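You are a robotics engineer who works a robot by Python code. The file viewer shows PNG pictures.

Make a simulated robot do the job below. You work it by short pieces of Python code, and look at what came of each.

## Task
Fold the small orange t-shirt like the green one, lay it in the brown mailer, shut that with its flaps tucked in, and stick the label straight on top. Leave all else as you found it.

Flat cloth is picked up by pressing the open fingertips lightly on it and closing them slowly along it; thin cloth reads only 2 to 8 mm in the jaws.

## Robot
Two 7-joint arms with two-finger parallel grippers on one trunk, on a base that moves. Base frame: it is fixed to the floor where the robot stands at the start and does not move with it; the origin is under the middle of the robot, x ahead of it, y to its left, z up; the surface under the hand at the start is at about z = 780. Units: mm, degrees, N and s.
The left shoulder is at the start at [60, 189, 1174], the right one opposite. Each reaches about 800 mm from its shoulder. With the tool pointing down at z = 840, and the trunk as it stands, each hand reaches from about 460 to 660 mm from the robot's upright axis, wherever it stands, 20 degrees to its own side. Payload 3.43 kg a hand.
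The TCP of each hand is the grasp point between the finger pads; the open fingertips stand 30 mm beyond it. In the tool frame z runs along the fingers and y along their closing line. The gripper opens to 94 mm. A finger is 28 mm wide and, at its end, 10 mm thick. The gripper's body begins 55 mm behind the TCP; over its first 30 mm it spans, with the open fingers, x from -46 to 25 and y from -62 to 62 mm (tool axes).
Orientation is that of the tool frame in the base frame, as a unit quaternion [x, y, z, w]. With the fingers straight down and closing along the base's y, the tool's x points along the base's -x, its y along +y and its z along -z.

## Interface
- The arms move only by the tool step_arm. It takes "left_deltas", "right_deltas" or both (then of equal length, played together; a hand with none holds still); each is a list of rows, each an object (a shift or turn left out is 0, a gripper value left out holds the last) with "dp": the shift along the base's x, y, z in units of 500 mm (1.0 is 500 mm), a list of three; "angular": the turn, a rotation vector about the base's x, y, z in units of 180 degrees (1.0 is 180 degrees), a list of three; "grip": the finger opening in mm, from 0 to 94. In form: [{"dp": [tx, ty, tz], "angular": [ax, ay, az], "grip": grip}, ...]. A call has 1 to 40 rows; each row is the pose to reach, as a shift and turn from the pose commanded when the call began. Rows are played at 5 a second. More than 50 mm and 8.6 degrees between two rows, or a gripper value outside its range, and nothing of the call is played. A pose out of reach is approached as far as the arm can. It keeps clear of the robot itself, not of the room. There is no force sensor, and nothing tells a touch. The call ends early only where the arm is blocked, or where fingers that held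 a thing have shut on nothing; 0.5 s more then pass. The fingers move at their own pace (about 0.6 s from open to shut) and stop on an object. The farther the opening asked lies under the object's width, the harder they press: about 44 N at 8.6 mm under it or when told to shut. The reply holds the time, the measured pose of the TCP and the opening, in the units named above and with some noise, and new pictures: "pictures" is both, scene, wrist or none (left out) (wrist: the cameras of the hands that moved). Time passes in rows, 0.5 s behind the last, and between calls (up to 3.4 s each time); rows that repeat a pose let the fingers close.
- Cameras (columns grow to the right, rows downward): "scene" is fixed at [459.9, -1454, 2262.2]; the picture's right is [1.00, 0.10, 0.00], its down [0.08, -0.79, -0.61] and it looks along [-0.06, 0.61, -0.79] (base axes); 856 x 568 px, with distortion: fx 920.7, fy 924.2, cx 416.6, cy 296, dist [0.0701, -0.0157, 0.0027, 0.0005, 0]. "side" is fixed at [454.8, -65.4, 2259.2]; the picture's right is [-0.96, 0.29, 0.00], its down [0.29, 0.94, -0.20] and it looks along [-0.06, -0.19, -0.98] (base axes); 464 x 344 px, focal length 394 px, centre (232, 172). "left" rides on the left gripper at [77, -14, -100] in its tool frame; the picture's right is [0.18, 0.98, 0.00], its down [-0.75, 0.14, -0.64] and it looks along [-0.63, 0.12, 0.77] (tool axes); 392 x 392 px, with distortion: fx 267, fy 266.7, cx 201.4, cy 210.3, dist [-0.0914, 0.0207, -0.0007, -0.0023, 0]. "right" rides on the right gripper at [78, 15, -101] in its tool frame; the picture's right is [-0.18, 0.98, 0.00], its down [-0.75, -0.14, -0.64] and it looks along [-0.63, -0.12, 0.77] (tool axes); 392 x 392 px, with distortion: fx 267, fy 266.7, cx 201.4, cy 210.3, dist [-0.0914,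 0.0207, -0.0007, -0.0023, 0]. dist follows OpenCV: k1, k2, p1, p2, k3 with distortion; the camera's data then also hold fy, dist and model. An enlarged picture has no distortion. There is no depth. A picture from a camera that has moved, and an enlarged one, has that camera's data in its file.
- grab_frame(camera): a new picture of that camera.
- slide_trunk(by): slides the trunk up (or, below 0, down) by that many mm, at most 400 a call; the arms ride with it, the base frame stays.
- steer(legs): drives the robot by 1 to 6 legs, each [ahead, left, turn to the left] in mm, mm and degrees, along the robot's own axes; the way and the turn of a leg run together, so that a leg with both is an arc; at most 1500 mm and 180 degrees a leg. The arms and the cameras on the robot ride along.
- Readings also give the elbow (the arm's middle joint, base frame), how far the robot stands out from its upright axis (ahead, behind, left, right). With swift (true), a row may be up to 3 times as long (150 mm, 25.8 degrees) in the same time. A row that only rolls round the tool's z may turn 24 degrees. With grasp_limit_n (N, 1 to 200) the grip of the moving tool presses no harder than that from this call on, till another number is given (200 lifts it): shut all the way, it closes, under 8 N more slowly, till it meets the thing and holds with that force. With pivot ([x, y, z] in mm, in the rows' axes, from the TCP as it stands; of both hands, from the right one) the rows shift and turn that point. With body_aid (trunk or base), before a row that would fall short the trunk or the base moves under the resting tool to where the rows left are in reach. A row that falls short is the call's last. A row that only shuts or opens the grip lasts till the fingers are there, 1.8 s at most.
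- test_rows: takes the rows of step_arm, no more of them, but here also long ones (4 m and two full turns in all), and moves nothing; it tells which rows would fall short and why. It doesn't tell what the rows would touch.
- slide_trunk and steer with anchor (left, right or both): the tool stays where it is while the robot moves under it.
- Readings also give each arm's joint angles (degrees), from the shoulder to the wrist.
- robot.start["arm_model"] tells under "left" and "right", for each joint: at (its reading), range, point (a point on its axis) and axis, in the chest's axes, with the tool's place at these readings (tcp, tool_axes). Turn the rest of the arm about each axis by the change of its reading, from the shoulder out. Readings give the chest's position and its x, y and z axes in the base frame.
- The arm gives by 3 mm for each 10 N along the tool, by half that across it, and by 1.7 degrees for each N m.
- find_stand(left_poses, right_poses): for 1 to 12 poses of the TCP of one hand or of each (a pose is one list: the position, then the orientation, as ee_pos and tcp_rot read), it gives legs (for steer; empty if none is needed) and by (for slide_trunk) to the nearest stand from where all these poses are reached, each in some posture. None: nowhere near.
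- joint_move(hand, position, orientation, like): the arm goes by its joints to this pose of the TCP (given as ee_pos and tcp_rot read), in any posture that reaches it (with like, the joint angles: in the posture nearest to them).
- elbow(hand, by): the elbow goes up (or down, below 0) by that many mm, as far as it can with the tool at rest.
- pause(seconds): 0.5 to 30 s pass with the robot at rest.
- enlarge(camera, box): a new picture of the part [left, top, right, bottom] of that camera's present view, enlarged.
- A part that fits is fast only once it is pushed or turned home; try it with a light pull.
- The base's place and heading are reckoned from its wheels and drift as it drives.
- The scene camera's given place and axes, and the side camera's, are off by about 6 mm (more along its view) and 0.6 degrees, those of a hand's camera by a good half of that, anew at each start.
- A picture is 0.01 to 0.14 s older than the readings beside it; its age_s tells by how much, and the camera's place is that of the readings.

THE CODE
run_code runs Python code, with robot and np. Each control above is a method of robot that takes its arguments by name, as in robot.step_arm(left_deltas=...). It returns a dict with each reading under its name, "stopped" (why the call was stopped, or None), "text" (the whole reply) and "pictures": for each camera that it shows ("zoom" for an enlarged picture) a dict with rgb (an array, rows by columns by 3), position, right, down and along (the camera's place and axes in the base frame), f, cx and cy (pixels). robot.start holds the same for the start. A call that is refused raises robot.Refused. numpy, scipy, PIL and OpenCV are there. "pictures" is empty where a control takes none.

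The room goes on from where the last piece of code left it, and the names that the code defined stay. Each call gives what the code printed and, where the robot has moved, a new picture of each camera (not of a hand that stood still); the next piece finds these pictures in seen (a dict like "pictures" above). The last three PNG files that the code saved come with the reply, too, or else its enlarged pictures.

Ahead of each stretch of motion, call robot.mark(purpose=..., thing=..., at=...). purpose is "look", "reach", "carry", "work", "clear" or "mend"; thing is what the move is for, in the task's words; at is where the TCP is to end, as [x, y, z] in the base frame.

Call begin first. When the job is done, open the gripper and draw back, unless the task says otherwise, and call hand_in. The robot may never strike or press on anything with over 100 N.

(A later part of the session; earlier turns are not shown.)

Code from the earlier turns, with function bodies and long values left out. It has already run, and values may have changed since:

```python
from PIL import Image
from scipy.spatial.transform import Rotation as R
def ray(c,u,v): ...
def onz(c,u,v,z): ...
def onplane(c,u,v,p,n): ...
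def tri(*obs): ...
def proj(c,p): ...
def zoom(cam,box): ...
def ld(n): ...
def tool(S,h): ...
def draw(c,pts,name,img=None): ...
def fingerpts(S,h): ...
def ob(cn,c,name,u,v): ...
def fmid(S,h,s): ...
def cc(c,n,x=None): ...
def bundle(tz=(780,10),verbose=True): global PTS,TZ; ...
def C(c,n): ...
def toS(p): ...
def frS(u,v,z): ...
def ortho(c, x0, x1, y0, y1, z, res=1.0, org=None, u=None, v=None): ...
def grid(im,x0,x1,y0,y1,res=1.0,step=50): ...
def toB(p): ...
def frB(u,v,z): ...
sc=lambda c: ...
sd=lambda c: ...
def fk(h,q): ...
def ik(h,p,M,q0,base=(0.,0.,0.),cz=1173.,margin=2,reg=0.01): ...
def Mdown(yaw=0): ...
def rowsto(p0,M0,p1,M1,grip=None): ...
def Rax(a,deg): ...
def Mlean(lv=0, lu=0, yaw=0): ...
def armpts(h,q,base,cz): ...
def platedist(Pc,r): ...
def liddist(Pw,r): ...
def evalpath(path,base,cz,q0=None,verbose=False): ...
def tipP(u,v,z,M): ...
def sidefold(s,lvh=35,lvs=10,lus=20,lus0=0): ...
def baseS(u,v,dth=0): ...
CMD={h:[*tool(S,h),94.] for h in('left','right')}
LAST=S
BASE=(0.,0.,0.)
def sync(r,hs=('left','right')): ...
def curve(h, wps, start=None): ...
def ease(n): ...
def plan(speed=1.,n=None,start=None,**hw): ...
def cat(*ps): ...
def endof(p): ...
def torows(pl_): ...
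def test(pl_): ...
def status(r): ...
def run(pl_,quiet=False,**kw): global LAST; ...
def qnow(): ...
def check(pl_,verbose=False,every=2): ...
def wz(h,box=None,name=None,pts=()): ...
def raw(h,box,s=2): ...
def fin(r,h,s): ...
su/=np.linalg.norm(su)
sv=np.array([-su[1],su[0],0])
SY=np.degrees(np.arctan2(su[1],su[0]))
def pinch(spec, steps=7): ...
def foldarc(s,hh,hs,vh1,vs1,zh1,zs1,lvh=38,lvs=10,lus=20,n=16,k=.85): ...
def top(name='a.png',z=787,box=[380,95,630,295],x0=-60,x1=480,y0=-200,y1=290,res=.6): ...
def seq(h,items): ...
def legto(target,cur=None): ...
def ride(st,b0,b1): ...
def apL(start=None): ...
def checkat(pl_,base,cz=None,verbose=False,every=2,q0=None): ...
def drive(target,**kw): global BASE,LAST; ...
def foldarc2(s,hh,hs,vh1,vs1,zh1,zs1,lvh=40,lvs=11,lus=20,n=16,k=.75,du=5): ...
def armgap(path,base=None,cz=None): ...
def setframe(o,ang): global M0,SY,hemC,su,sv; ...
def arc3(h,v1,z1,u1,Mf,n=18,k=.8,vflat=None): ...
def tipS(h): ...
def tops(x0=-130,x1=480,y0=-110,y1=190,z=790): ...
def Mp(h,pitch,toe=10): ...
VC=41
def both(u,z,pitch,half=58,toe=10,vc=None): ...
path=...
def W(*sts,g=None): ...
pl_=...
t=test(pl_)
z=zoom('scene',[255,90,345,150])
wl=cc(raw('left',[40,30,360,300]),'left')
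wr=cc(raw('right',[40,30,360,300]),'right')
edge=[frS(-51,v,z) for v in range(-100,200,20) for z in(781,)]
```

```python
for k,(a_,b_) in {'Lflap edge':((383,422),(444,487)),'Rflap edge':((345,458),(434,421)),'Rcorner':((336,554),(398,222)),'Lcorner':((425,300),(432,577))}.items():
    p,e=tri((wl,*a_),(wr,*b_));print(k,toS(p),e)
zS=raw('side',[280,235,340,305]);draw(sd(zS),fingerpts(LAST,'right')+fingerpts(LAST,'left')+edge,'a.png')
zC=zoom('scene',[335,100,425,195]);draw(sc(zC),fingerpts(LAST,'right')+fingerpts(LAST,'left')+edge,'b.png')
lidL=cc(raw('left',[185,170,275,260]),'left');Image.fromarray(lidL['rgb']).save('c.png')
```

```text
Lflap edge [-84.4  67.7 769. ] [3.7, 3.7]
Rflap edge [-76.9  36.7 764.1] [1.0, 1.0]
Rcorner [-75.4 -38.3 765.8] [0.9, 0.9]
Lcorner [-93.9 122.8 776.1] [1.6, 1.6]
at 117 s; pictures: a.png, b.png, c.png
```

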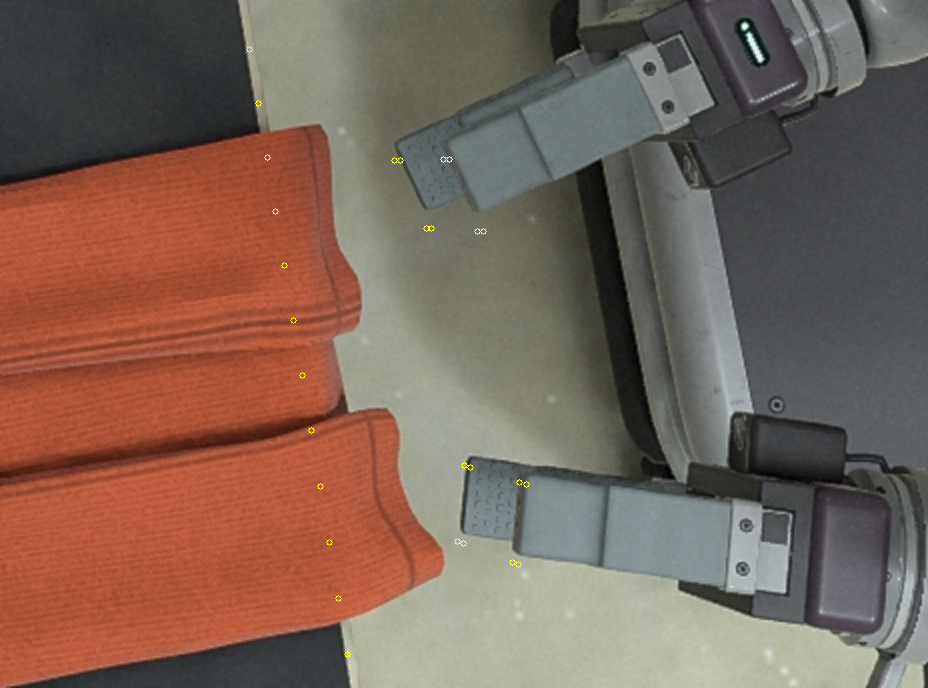

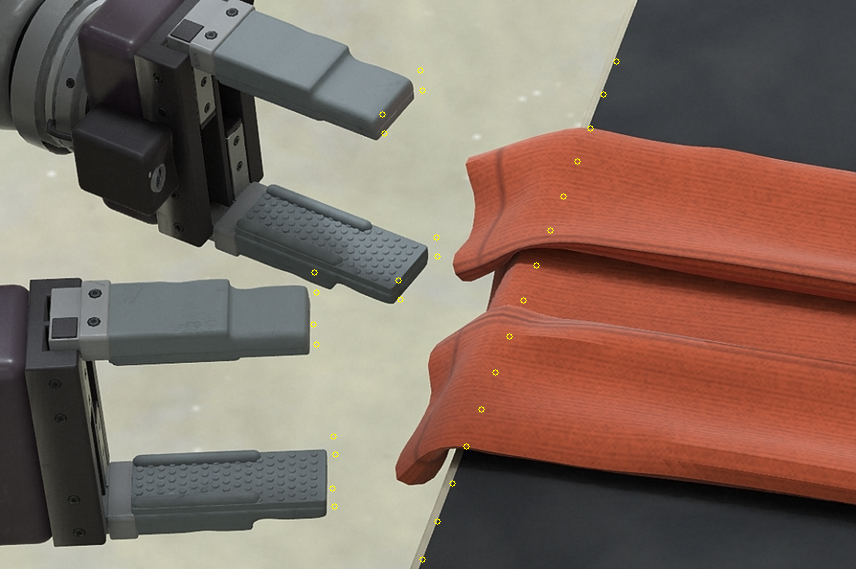

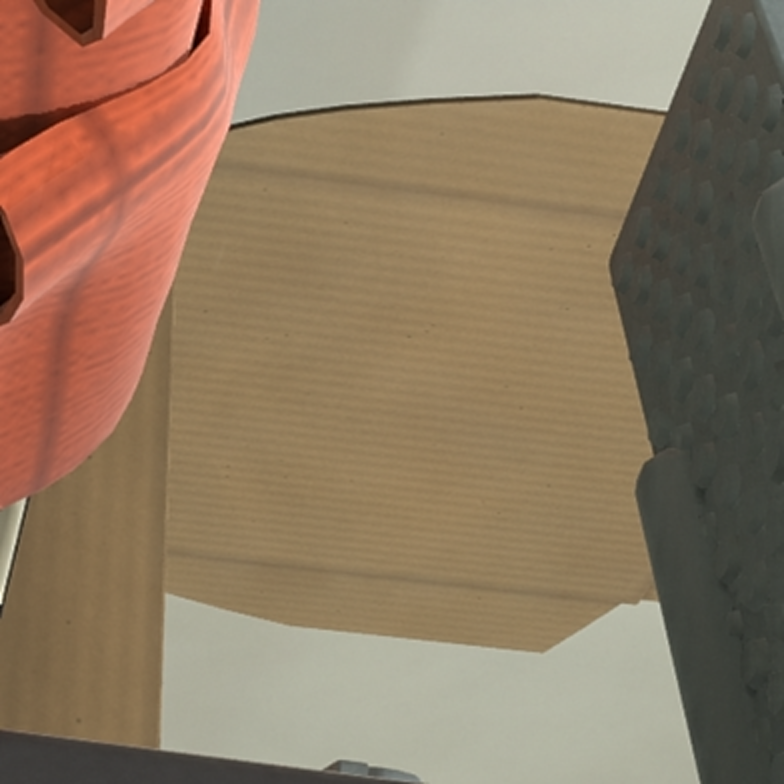

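```python
def P2(uL,uR,z,pitch,toe=14,vL=110,vR=-21):
    return {'left':(tipP(uL,vL,z,Mp('left',pitch,toe)),Mp('left',pitch,toe)),'right':(tipP(uR,vR,z,Mp('right',pitch,toe)),Mp('right',pitch,toe))}
p1=plan(speed=.5,**W(P2(-65,-56,772,92)))
st=[P2(-65,-56,775,92),P2(-65,-57,778,92),P2(-66,-61,780,91),P2(-68,-66,782,91),P2(-70,-70,784,90),P2(-71,-72,785,90),P2(-71,-72,785,90),P2(-71,-72,785,90)]
gs=[62,48,38,28,18,9,0,0]
p2={h:[(s_[h][0],s_[h][1],g) for s_,g in zip(st,gs)] for h in('left','right')}
pl_=cat(p1,p2);t=test(pl_);print(t)
if t.startswith('every'):
    r=run(pl_)
    Image.fromarray(np.hstack([raw('left',[90,40,310,260])['rgb'],raw('right',[90,40,310,260])['rgb']])).save('c.png')
    Image.fromarray(zoom('scene',[345,105,435,195])['rgb']).save('b.png')
```

```text
every row is in reach
STOPPED time: 119.7
left_ee_pos: [225.3, 159.8, 781.2]
left_tcp_rot: [0.587, 0.383, 0.395, 0.594]
left_gripper_width: 18.2
left_joint angles: [-18.3, 76.9, 78.1, 29.1, 3.4, -95.2, -90.3]
left_elbow: [21.1, 248.0, 1050.9]
right_ee_pos: [213.6, 14.9, 770.6]
right_tcp_rot: [0.526, -0.483, 0.471, -0.517]
right_gripper_width: 28.1
right_joint angles: [-18.3, 79.6, 69.1, 37.4, 4.8, -95.0, -89.3]
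right_elbow: [1.1, -3.9, 1049.0]
left joints allow a turn about the tool's z of: [80.0, -260.0]
right joints allow a turn about the tool's z of: [260.0, -80.0]
trunk travel left (down, up): [-745.0, 245.0]
robot x, y, heading: [-233.6, 155.9, -8.4]
stands out: [500.0, 260.0, 270.0, 270.0]
chest position: [-232.4, 154.8, 1173.5]
chest axes: [[0.9891, -0.147, -0.0034], [0.147, 0.9891, 0.0001], [0.0034, -0.0006, 1.0]]
stopped in row 10 (right hand): the arm was blocked; the commanded pose is now the measured one
at 120 s; pictures: scene, right, left, side, c.png, b.png
```

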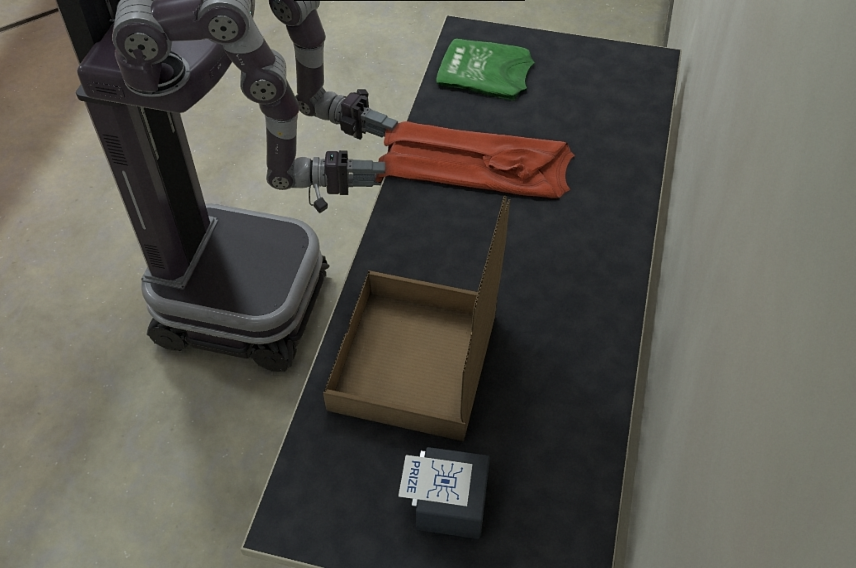

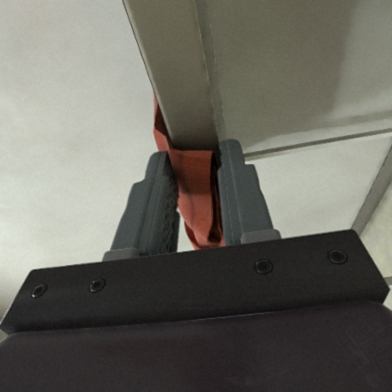

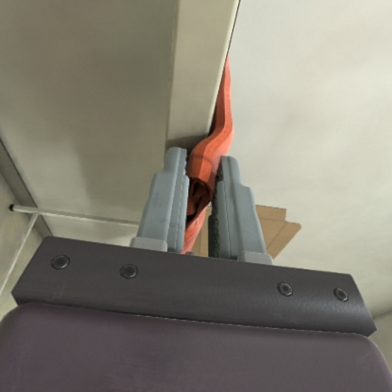

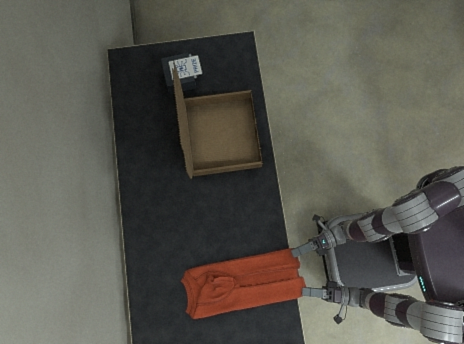

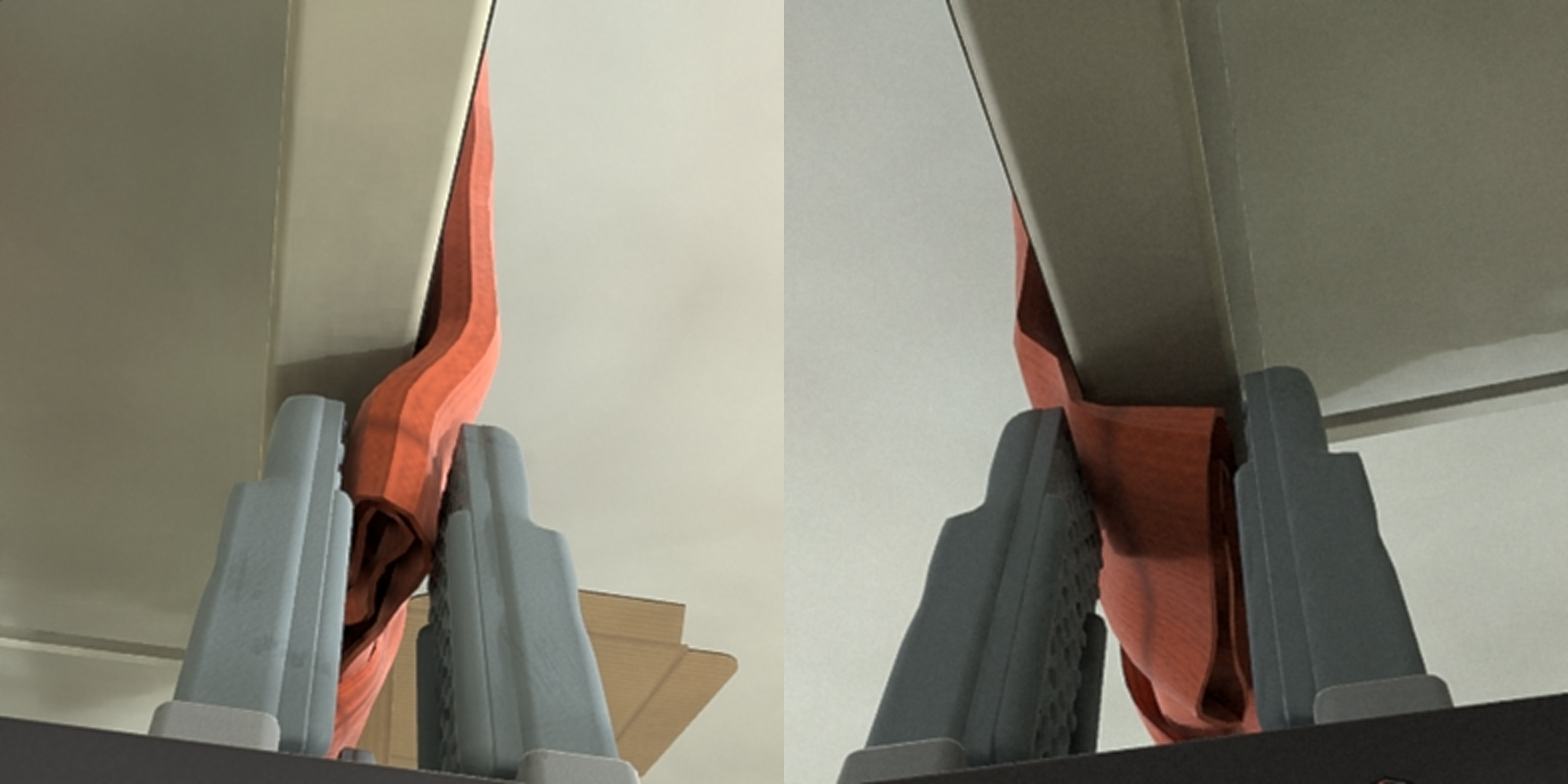

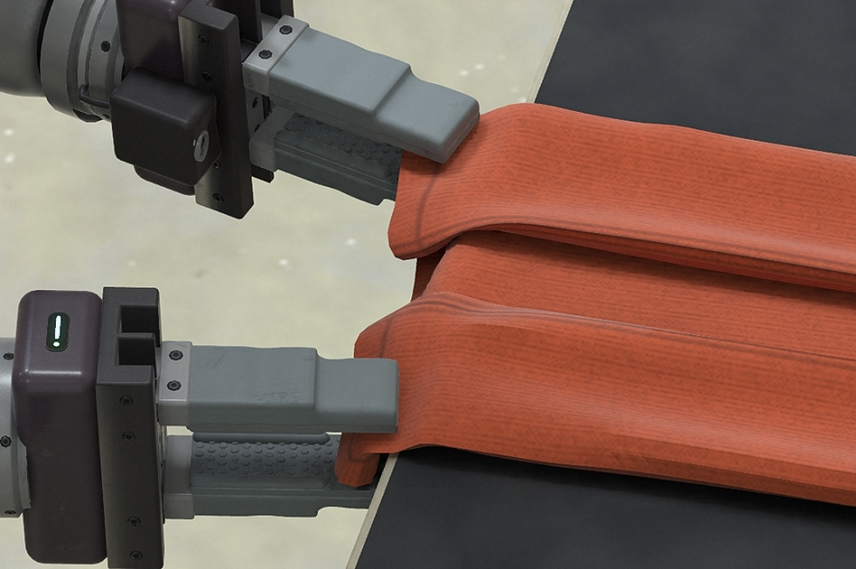

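```python
CMD['left'][2]=18;CMD['right'][2]=28
print(tipS('left'),tipS('right'))
for h in('left','right'): print(h,[toS(p) for p in fingerpts(LAST,h)])
wr4=cc(raw('right',[170,90,290,210]),'right');draw(wr4,[frS(u,v,z) for u in(-52,) for v in range(-70,0,10) for z in(781,756)],'a.png')
zS=raw('side',[285,235,325,300]);draw(sd(zS),fingerpts(LAST,'right')+fingerpts(LAST,'left')+edge,'b.png')
```

```text
[-67.8 108.8 781.7] [-56.3 -21.4 770. ]
left [array([-71.1,  95.3, 772.5]), array([-70.9,  95.3, 762.5]), array([-71.4,  95.2, 790.7]), array([-71.6,  95.2, 800.7]), array([-64.3, 122.5, 772.8]), array([-64.1, 122.5, 762.8]), array([-64.6, 122.4, 790.9]), array([-64.8, 122.3, 800.9])]
right [array([-59.5,  -7.8, 784.1]), array([-59.2,  -7.8, 794.1]), array([-60.1,  -7.8, 756. ]), array([-60.3,  -7.8, 746. ]), array([-52.6, -34.9, 784. ]), array([-52.3, -34.9, 794. ]), array([-53.2, -35. , 755.9]), array([-53.4, -35. , 745.9])]
at 120 s; pictures: a.png, b.png
```

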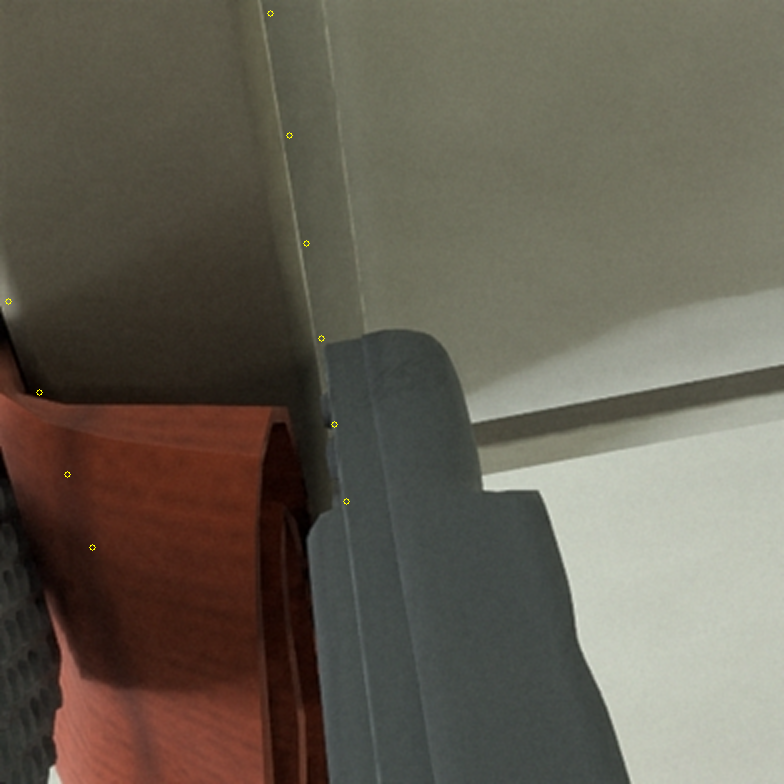

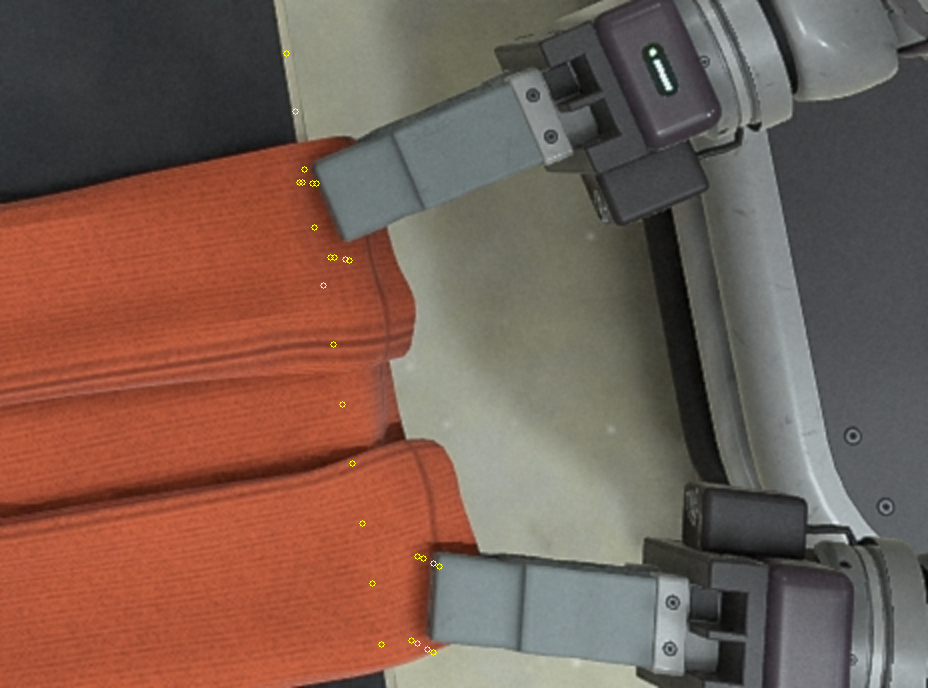

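```python
robot.mark(purpose='mend',thing='orange t-shirt (free the fingertip from the table edge, grip the hem)',at=P2(-71,-73,785,90)['right'][0].tolist())
Rs=[(-58,768,28),(-63,768,28),(-64,769,28),(-65,774,28),(-68,779,25),(-71,783,19),(-73,785,11),(-73,785,0),(-73,785,0)]
Ls=[(-68,782,18),(-68,782,18),(-68,782,18),(-69,783,18),(-69,783,18),(-70,784,14),(-71,785,8),(-71,785,0),(-71,785,0)]
pl_={'right':[(*P2(0,u,z,90.5)['right'],g) for u,z,g in Rs],'left':[(*P2(u,0,z,90.5)['left'],g) for u,z,g in Ls]}
r=run(pl_)
Image.fromarray(np.hstack([raw('left',[90,40,310,260])['rgb'],raw('right',[90,40,310,260])['rgb']])).save('c.png')
Image.fromarray(zoom('scene',[345,105,435,195])['rgb']).save('b.png')
```

```text
left pos [222.5 161.8 784.1] meas-cmd [ 0.2  0.4 -0.6] rot 0.3 w 4.0 q [-18.0, 75.1, 79.3, 30.3, 3.2, -95.1, -89.6]
right pos [194.7  18.7 786.8] meas-cmd [-2.5  0.6  2.1] rot 0.7 w 4.3 q [-20.7, 76.6, 72.8, 39.3, 7.7, -100.0, -89.0]
t 127.6 chest [-234.2, 155.5, 1173.0] base [-233.4, 155.9, -8.3] stopped None
at 128 s; pictures: scene, right, left, side, c.png, b.png
```

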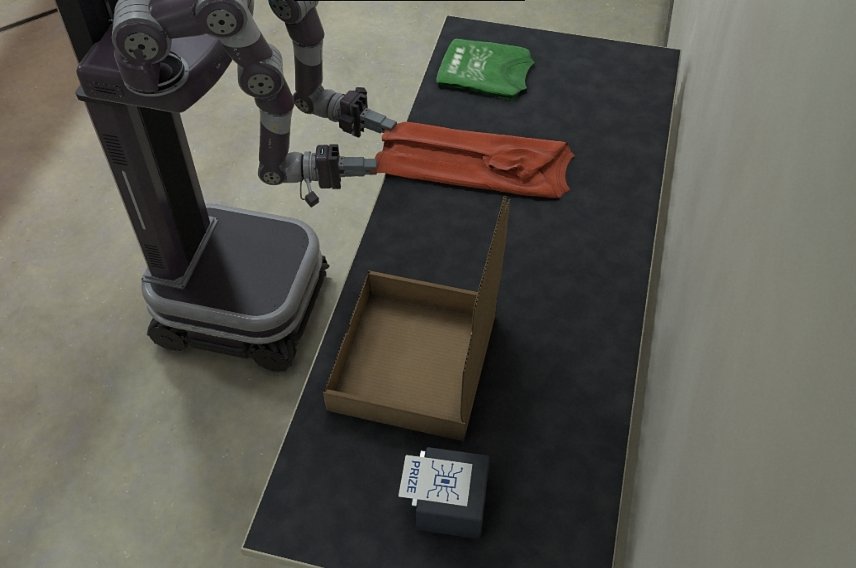

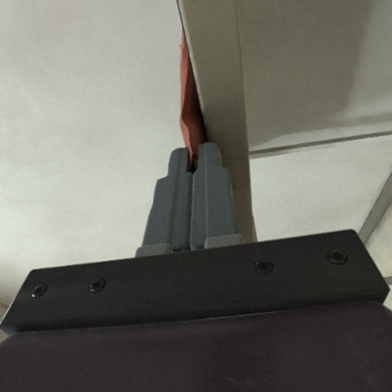

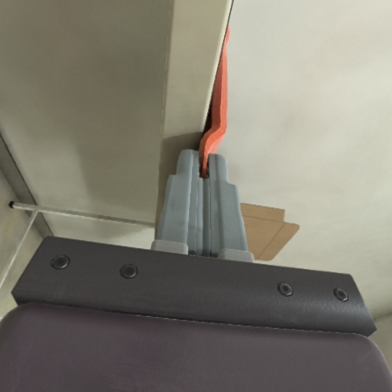

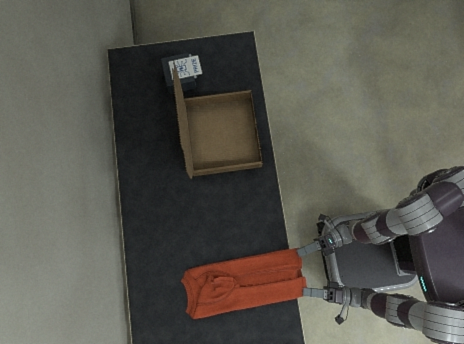

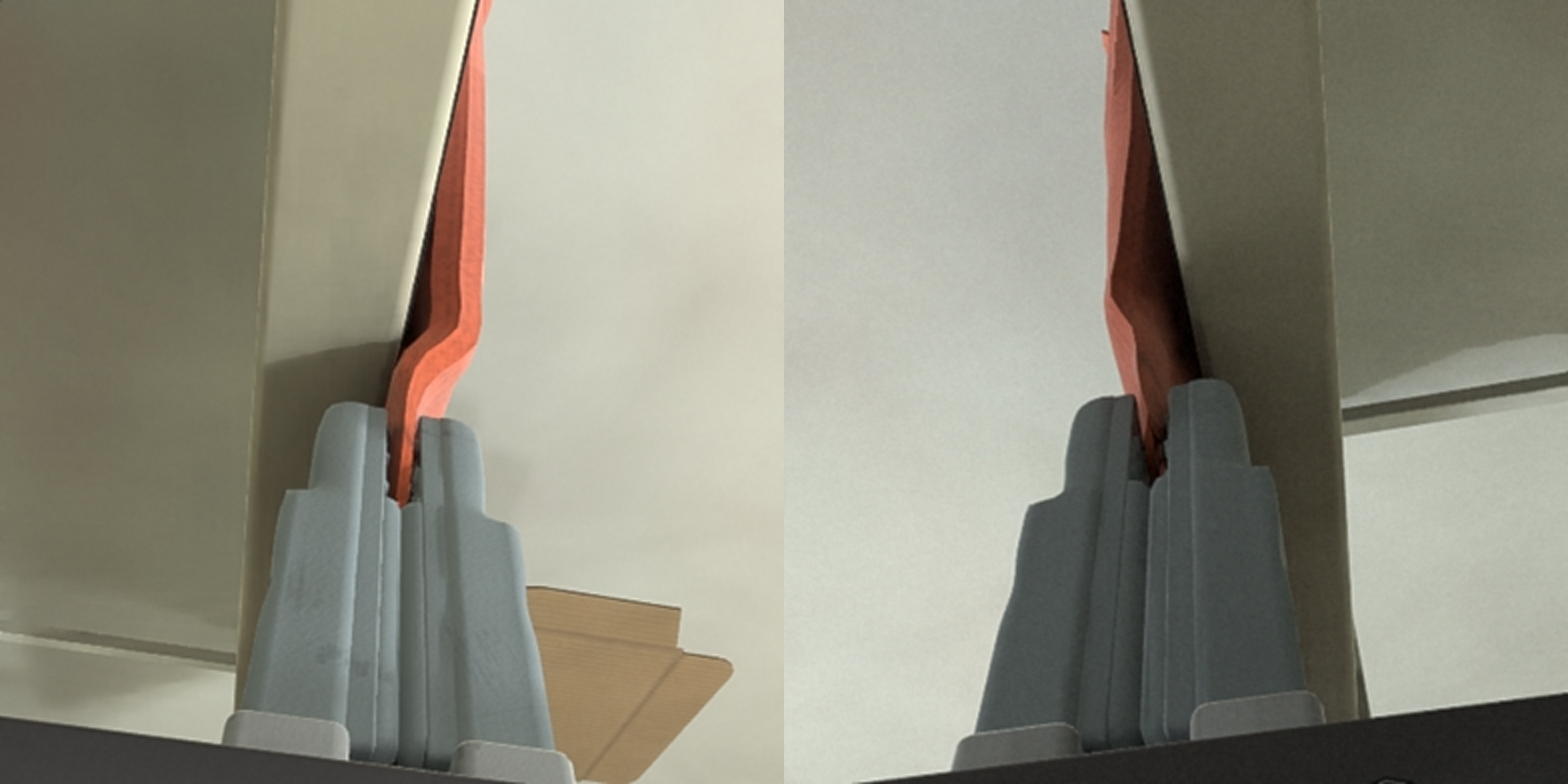

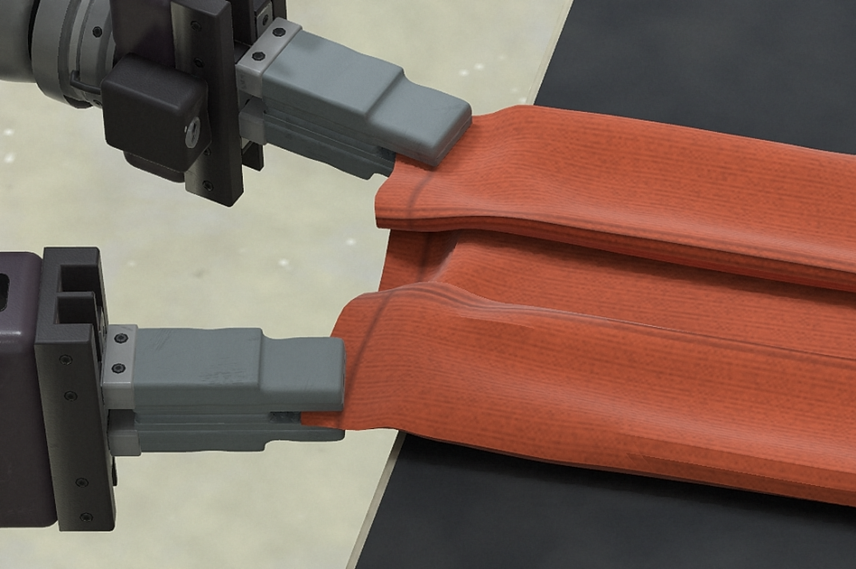

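```python
for h in CMD:
    p,M=tool(LAST,h);print(h,p-CMD[h][0],np.degrees(R.from_matrix(M@CMD[h][1].T).as_rotvec()))
sync(LAST,['right']);CMD['right'][0]=CMD['right'][0]+[.5,0,-.3]
def Q(u,z,pitch,dv=0,toe=14): return P2(u,u-3,z,pitch,toe,110+dv,-21+dv)
pl_=plan(speed=.8,**W(Q(-110,792,70,4),Q(-180,805,42,9),Q(-235,818,18,12),Q(-262,826,4,13)))
print(len(pl_['left']),check(pl_));t=test(pl_);print(t)
if t.startswith('every'):
    robot.mark(purpose='work',thing='orange t-shirt (draw it to the table edge for the half fold)',at=pl_['right'][-1][0].tolist())
    r=run(pl_);tops(x0=-280,x1=280)
    Image.fromarray(zoom('scene',[280,70,540,240])['rgb']).save('b.png')
```

```text
left [ 0.2  0.4 -0.6] [-0.2  0.2 -0.1]
right [-2.5  0.6  2.1] [ 0.  -0.7 -0.2]
17 {'e': 0, 'plate': 7, 'arms': 74, 'lid': 440}
every row is in reach
left pos [ 62.8 200.9 855.1] meas-cmd [0.2 0.5 0.1] rot 0.4 w 4.0 q [-13.1, 21.6, 54.0, 111.7, -43.1, -19.2, -35.6]
right pos [ 35.7  56.6 855.9] meas-cmd [-0.7 -0.6  0.9] rot 0.3 w 4.0 q [-21.1, 22.6, 52.5, 112.3, -36.3, -20.1, -33.2]
t 131.6 chest [-234.6, 155.7, 1173.0] base [-233.4, 155.9, -8.3] stopped None
at 132 s; pictures: scene, right, left, side, a.png, b.png
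```

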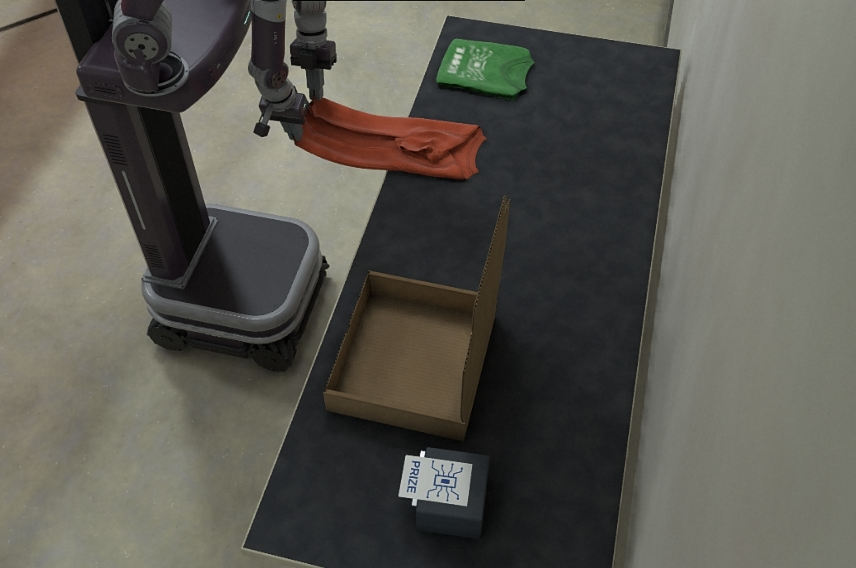

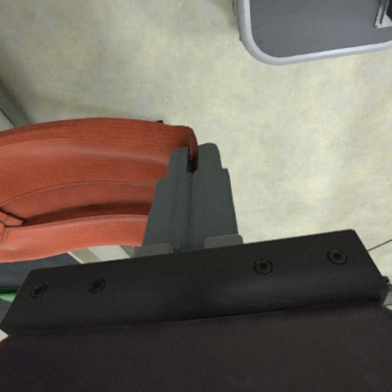

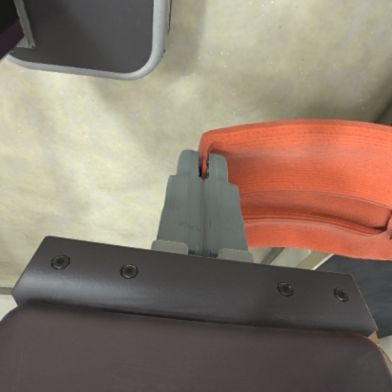

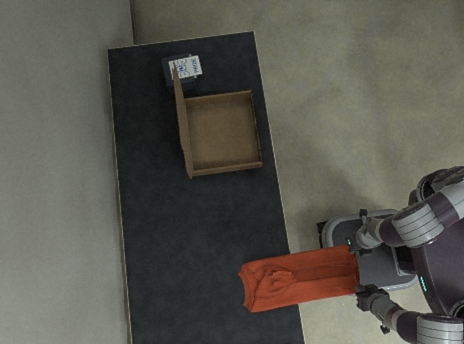

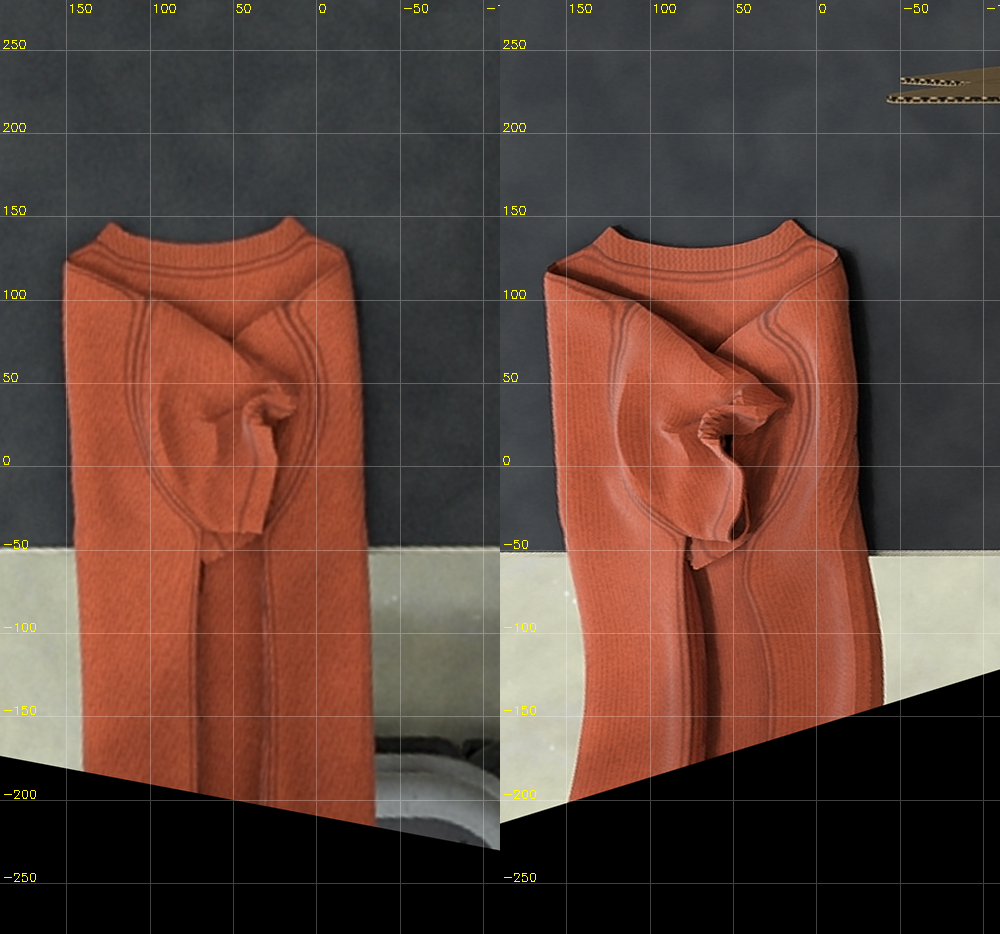

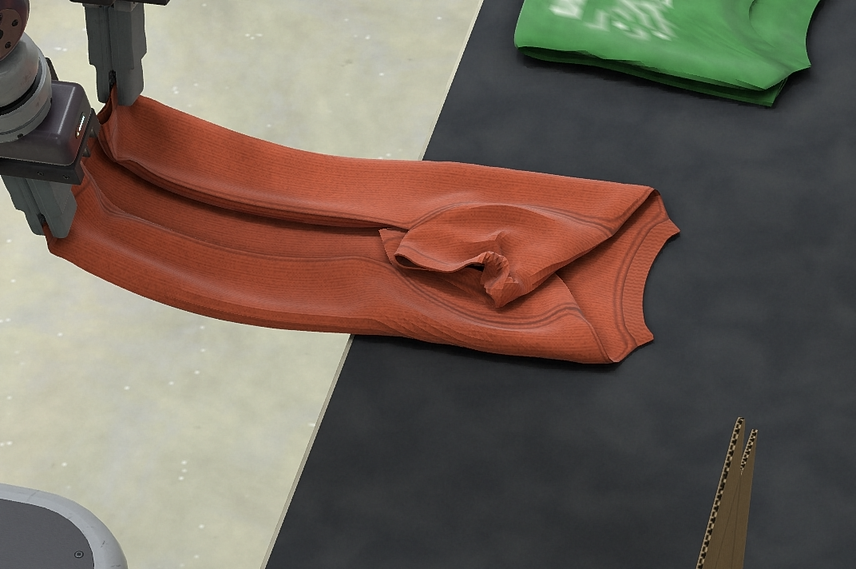

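```python
def Q2(uL,uR,z,pitch,dv,toe=14): return P2(uL,uR,z,pitch,toe,110+dv,-21+dv)
p1=plan(speed=.4,**W(Q2(-280,-283,830,2,14)))
for pe in(4,7,10,13):
    p2=plan(speed=.65,start=endof(p1),**W(Q2(-232,-232,897,-4,16),Q2(-133,-129,958,-6,19),Q2(-33,-26,944,-2,23),Q2(42,51,884,pe*.6,26),Q2(82,92,811,pe,27)))
    pl_=cat(p1,p2);t=test(pl_);print(pe,len(pl_['left']),t)
    if t.startswith('every'):break
print(check(pl_))
if t.startswith('every'):
    robot.mark(purpose='work',thing='orange t-shirt (fold the hem up to the shoulders)',at=pl_['right'][-1][0].tolist())
    r=run(pl_);tops(x0=-200,x1=240)
    Image.fromarray(zoom('scene',[350,90,510,210])['rgb']).save('b.png')
    Image.fromarray(np.hstack([raw('left',[0,0,392,300])['rgb'],raw('right',[0,0,392,300])['rgb']])).save('c.png')
```

```text
4 22 every row is in reach
{'e': 6, 'plate': 49, 'arms': 75, 'lid': 253}
left pos [404.3 159.8 840.4] meas-cmd [-0.1  0.4  0.4] rot 0.5 w 4.0 q [-4.3, 92.2, -17.2, 51.8, -162.1, -49.8, 82.3]
right pos [390.3  13.9 840.1] meas-cmd [-0.8 -0.2  0.1] rot 0.5 w 4.0 q [-9.0, 97.1, -17.4, 40.9, -163.2, -54.2, 89.8]
t 137.5 chest [-232.4, 155.3, 1173.4] base [-233.4, 155.9, -8.3] stopped None
at 138 s; pictures: scene, right, left, side, a.png, b.png, c.png
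```

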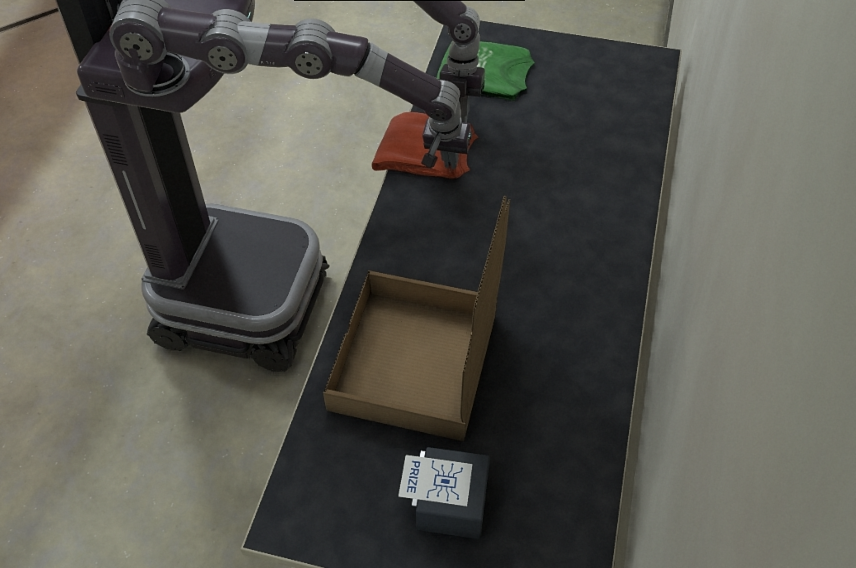

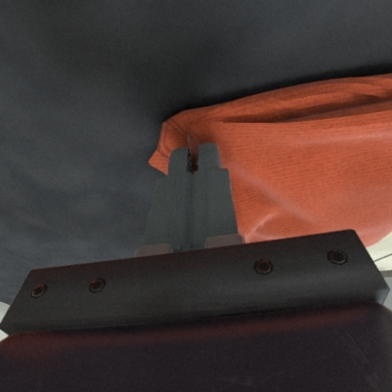

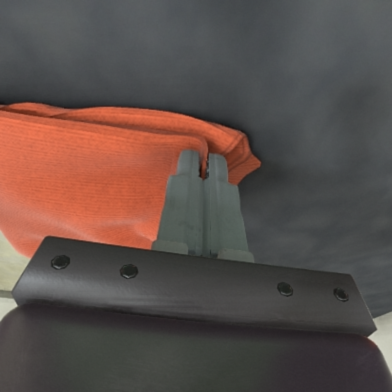

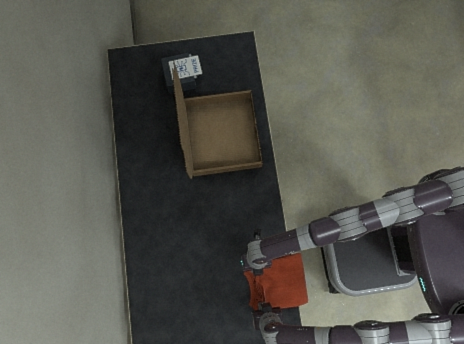

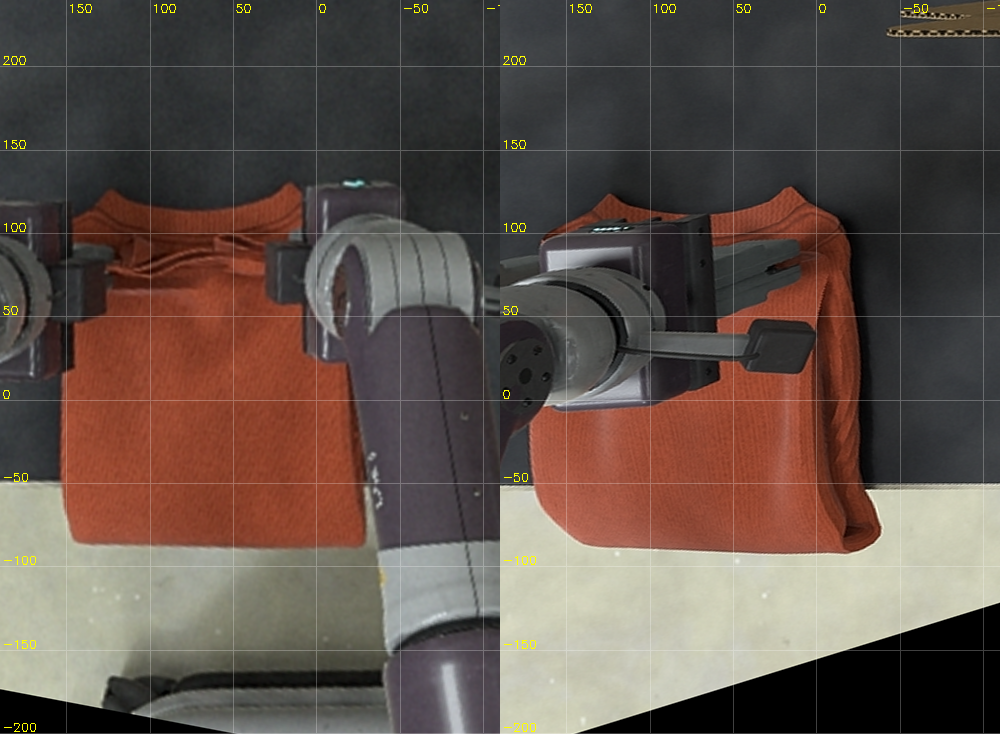

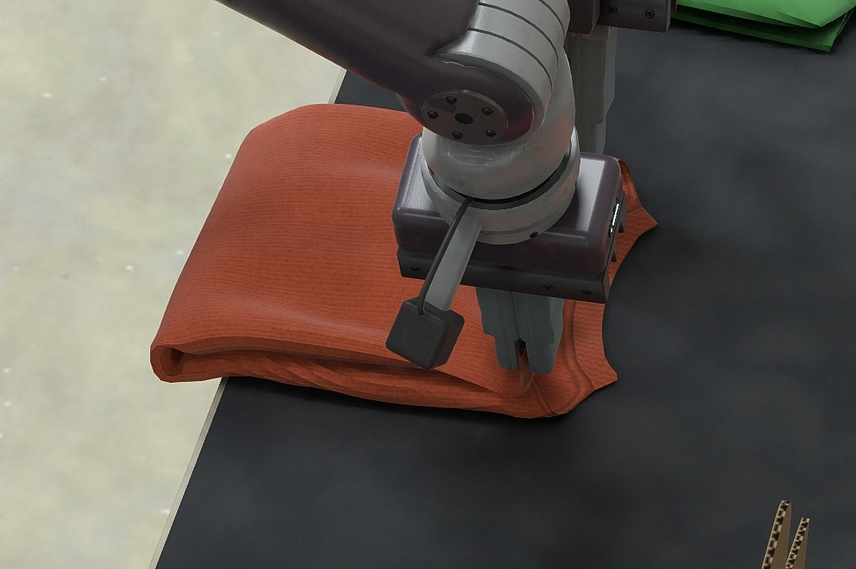

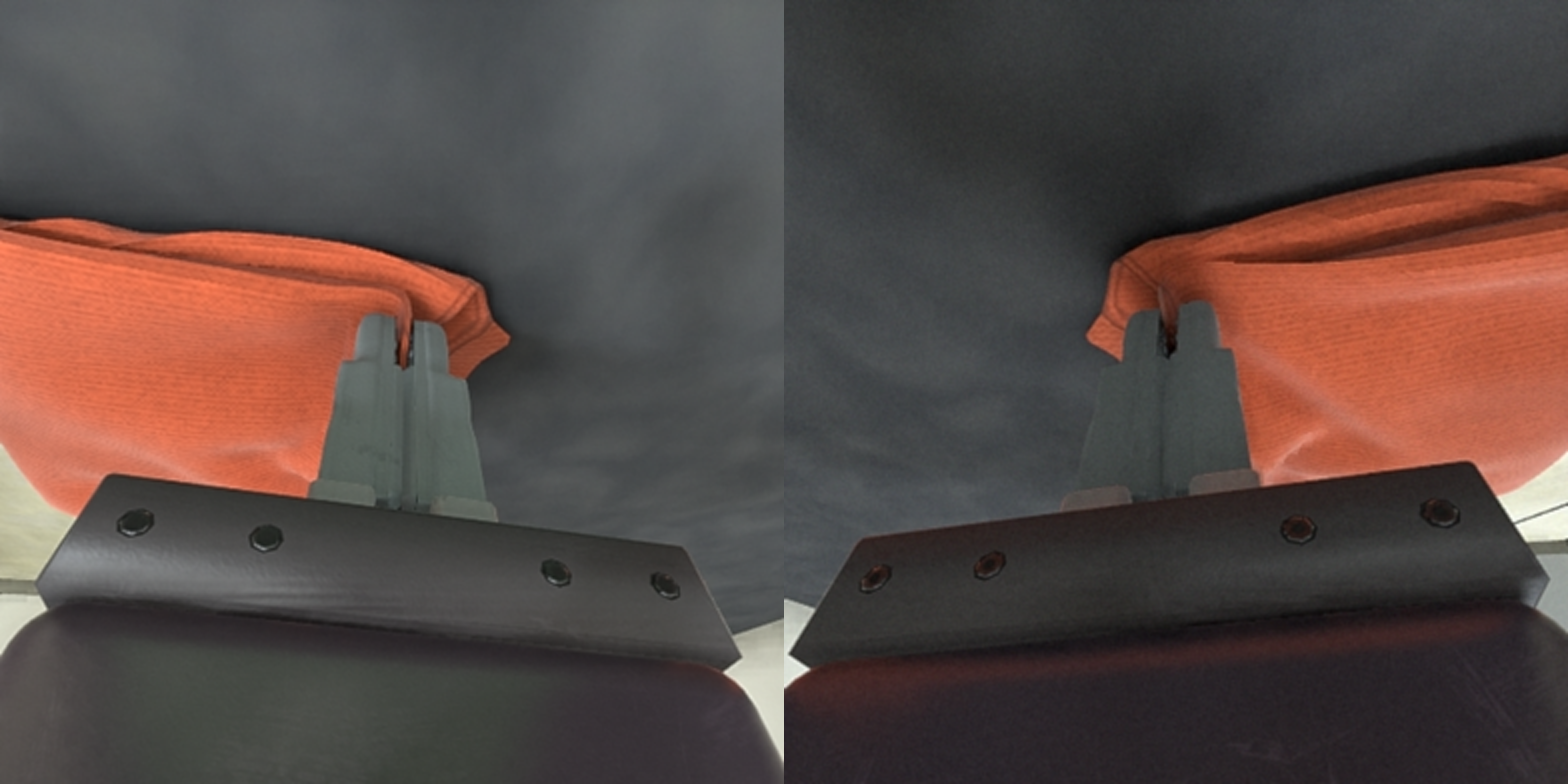

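```python
items=[(83,93,810,4.5,0),(84,94,809,5,10),(90,100,808,7,14),(99,109,808,10,14),(108,117,809,13,14),(116,124,813,15,14),(120,127,828,16,14),(115,120,855,17,18),(100,103,880,17,24),(85,86,893,17,30)]
pl_={h:[(*Q2(a,b,z,p,27)[h],g) for a,b,z,p,g in items] for h in('left','right')}
t=test(pl_);print(t)
if t.startswith('every'):
    robot.mark(purpose='clear',thing='orange t-shirt (let go of the hem)',at=pl_['right'][-1][0].tolist())
    r=run(pl_);tops(x0=-200,x1=240)
    Image.fromarray(zoom('scene',[350,90,510,210])['rgb']).save('b.png')
    Image.fromarray(np.hstack([raw('left',[0,0,392,300])['rgb'],raw('right',[0,0,392,300])['rgb']])).save('c.png')
```

```text
every row is in reach
left pos [401.4 160.8 920.6] meas-cmd [ 0.4  0.9 -0.2] rot 0.5 w 30.0 q [-4.5, 70.2, -14.1, 80.8, -151.9, -28.2, 68.9]
right pos [377.5  15.5 921. ] meas-cmd [-1.3 -0.6  0.2] rot 0.3 w 30.0 q [-10.2, 70.3, -13.7, 79.8, -155.0, -26.1, 77.8]
t 140.2 chest [-232.0, 155.2, 1173.3] base [-233.4, 155.9, -8.3] stopped None
at 140 s; pictures: scene, right, left, side, a.png, b.png, c.png
```

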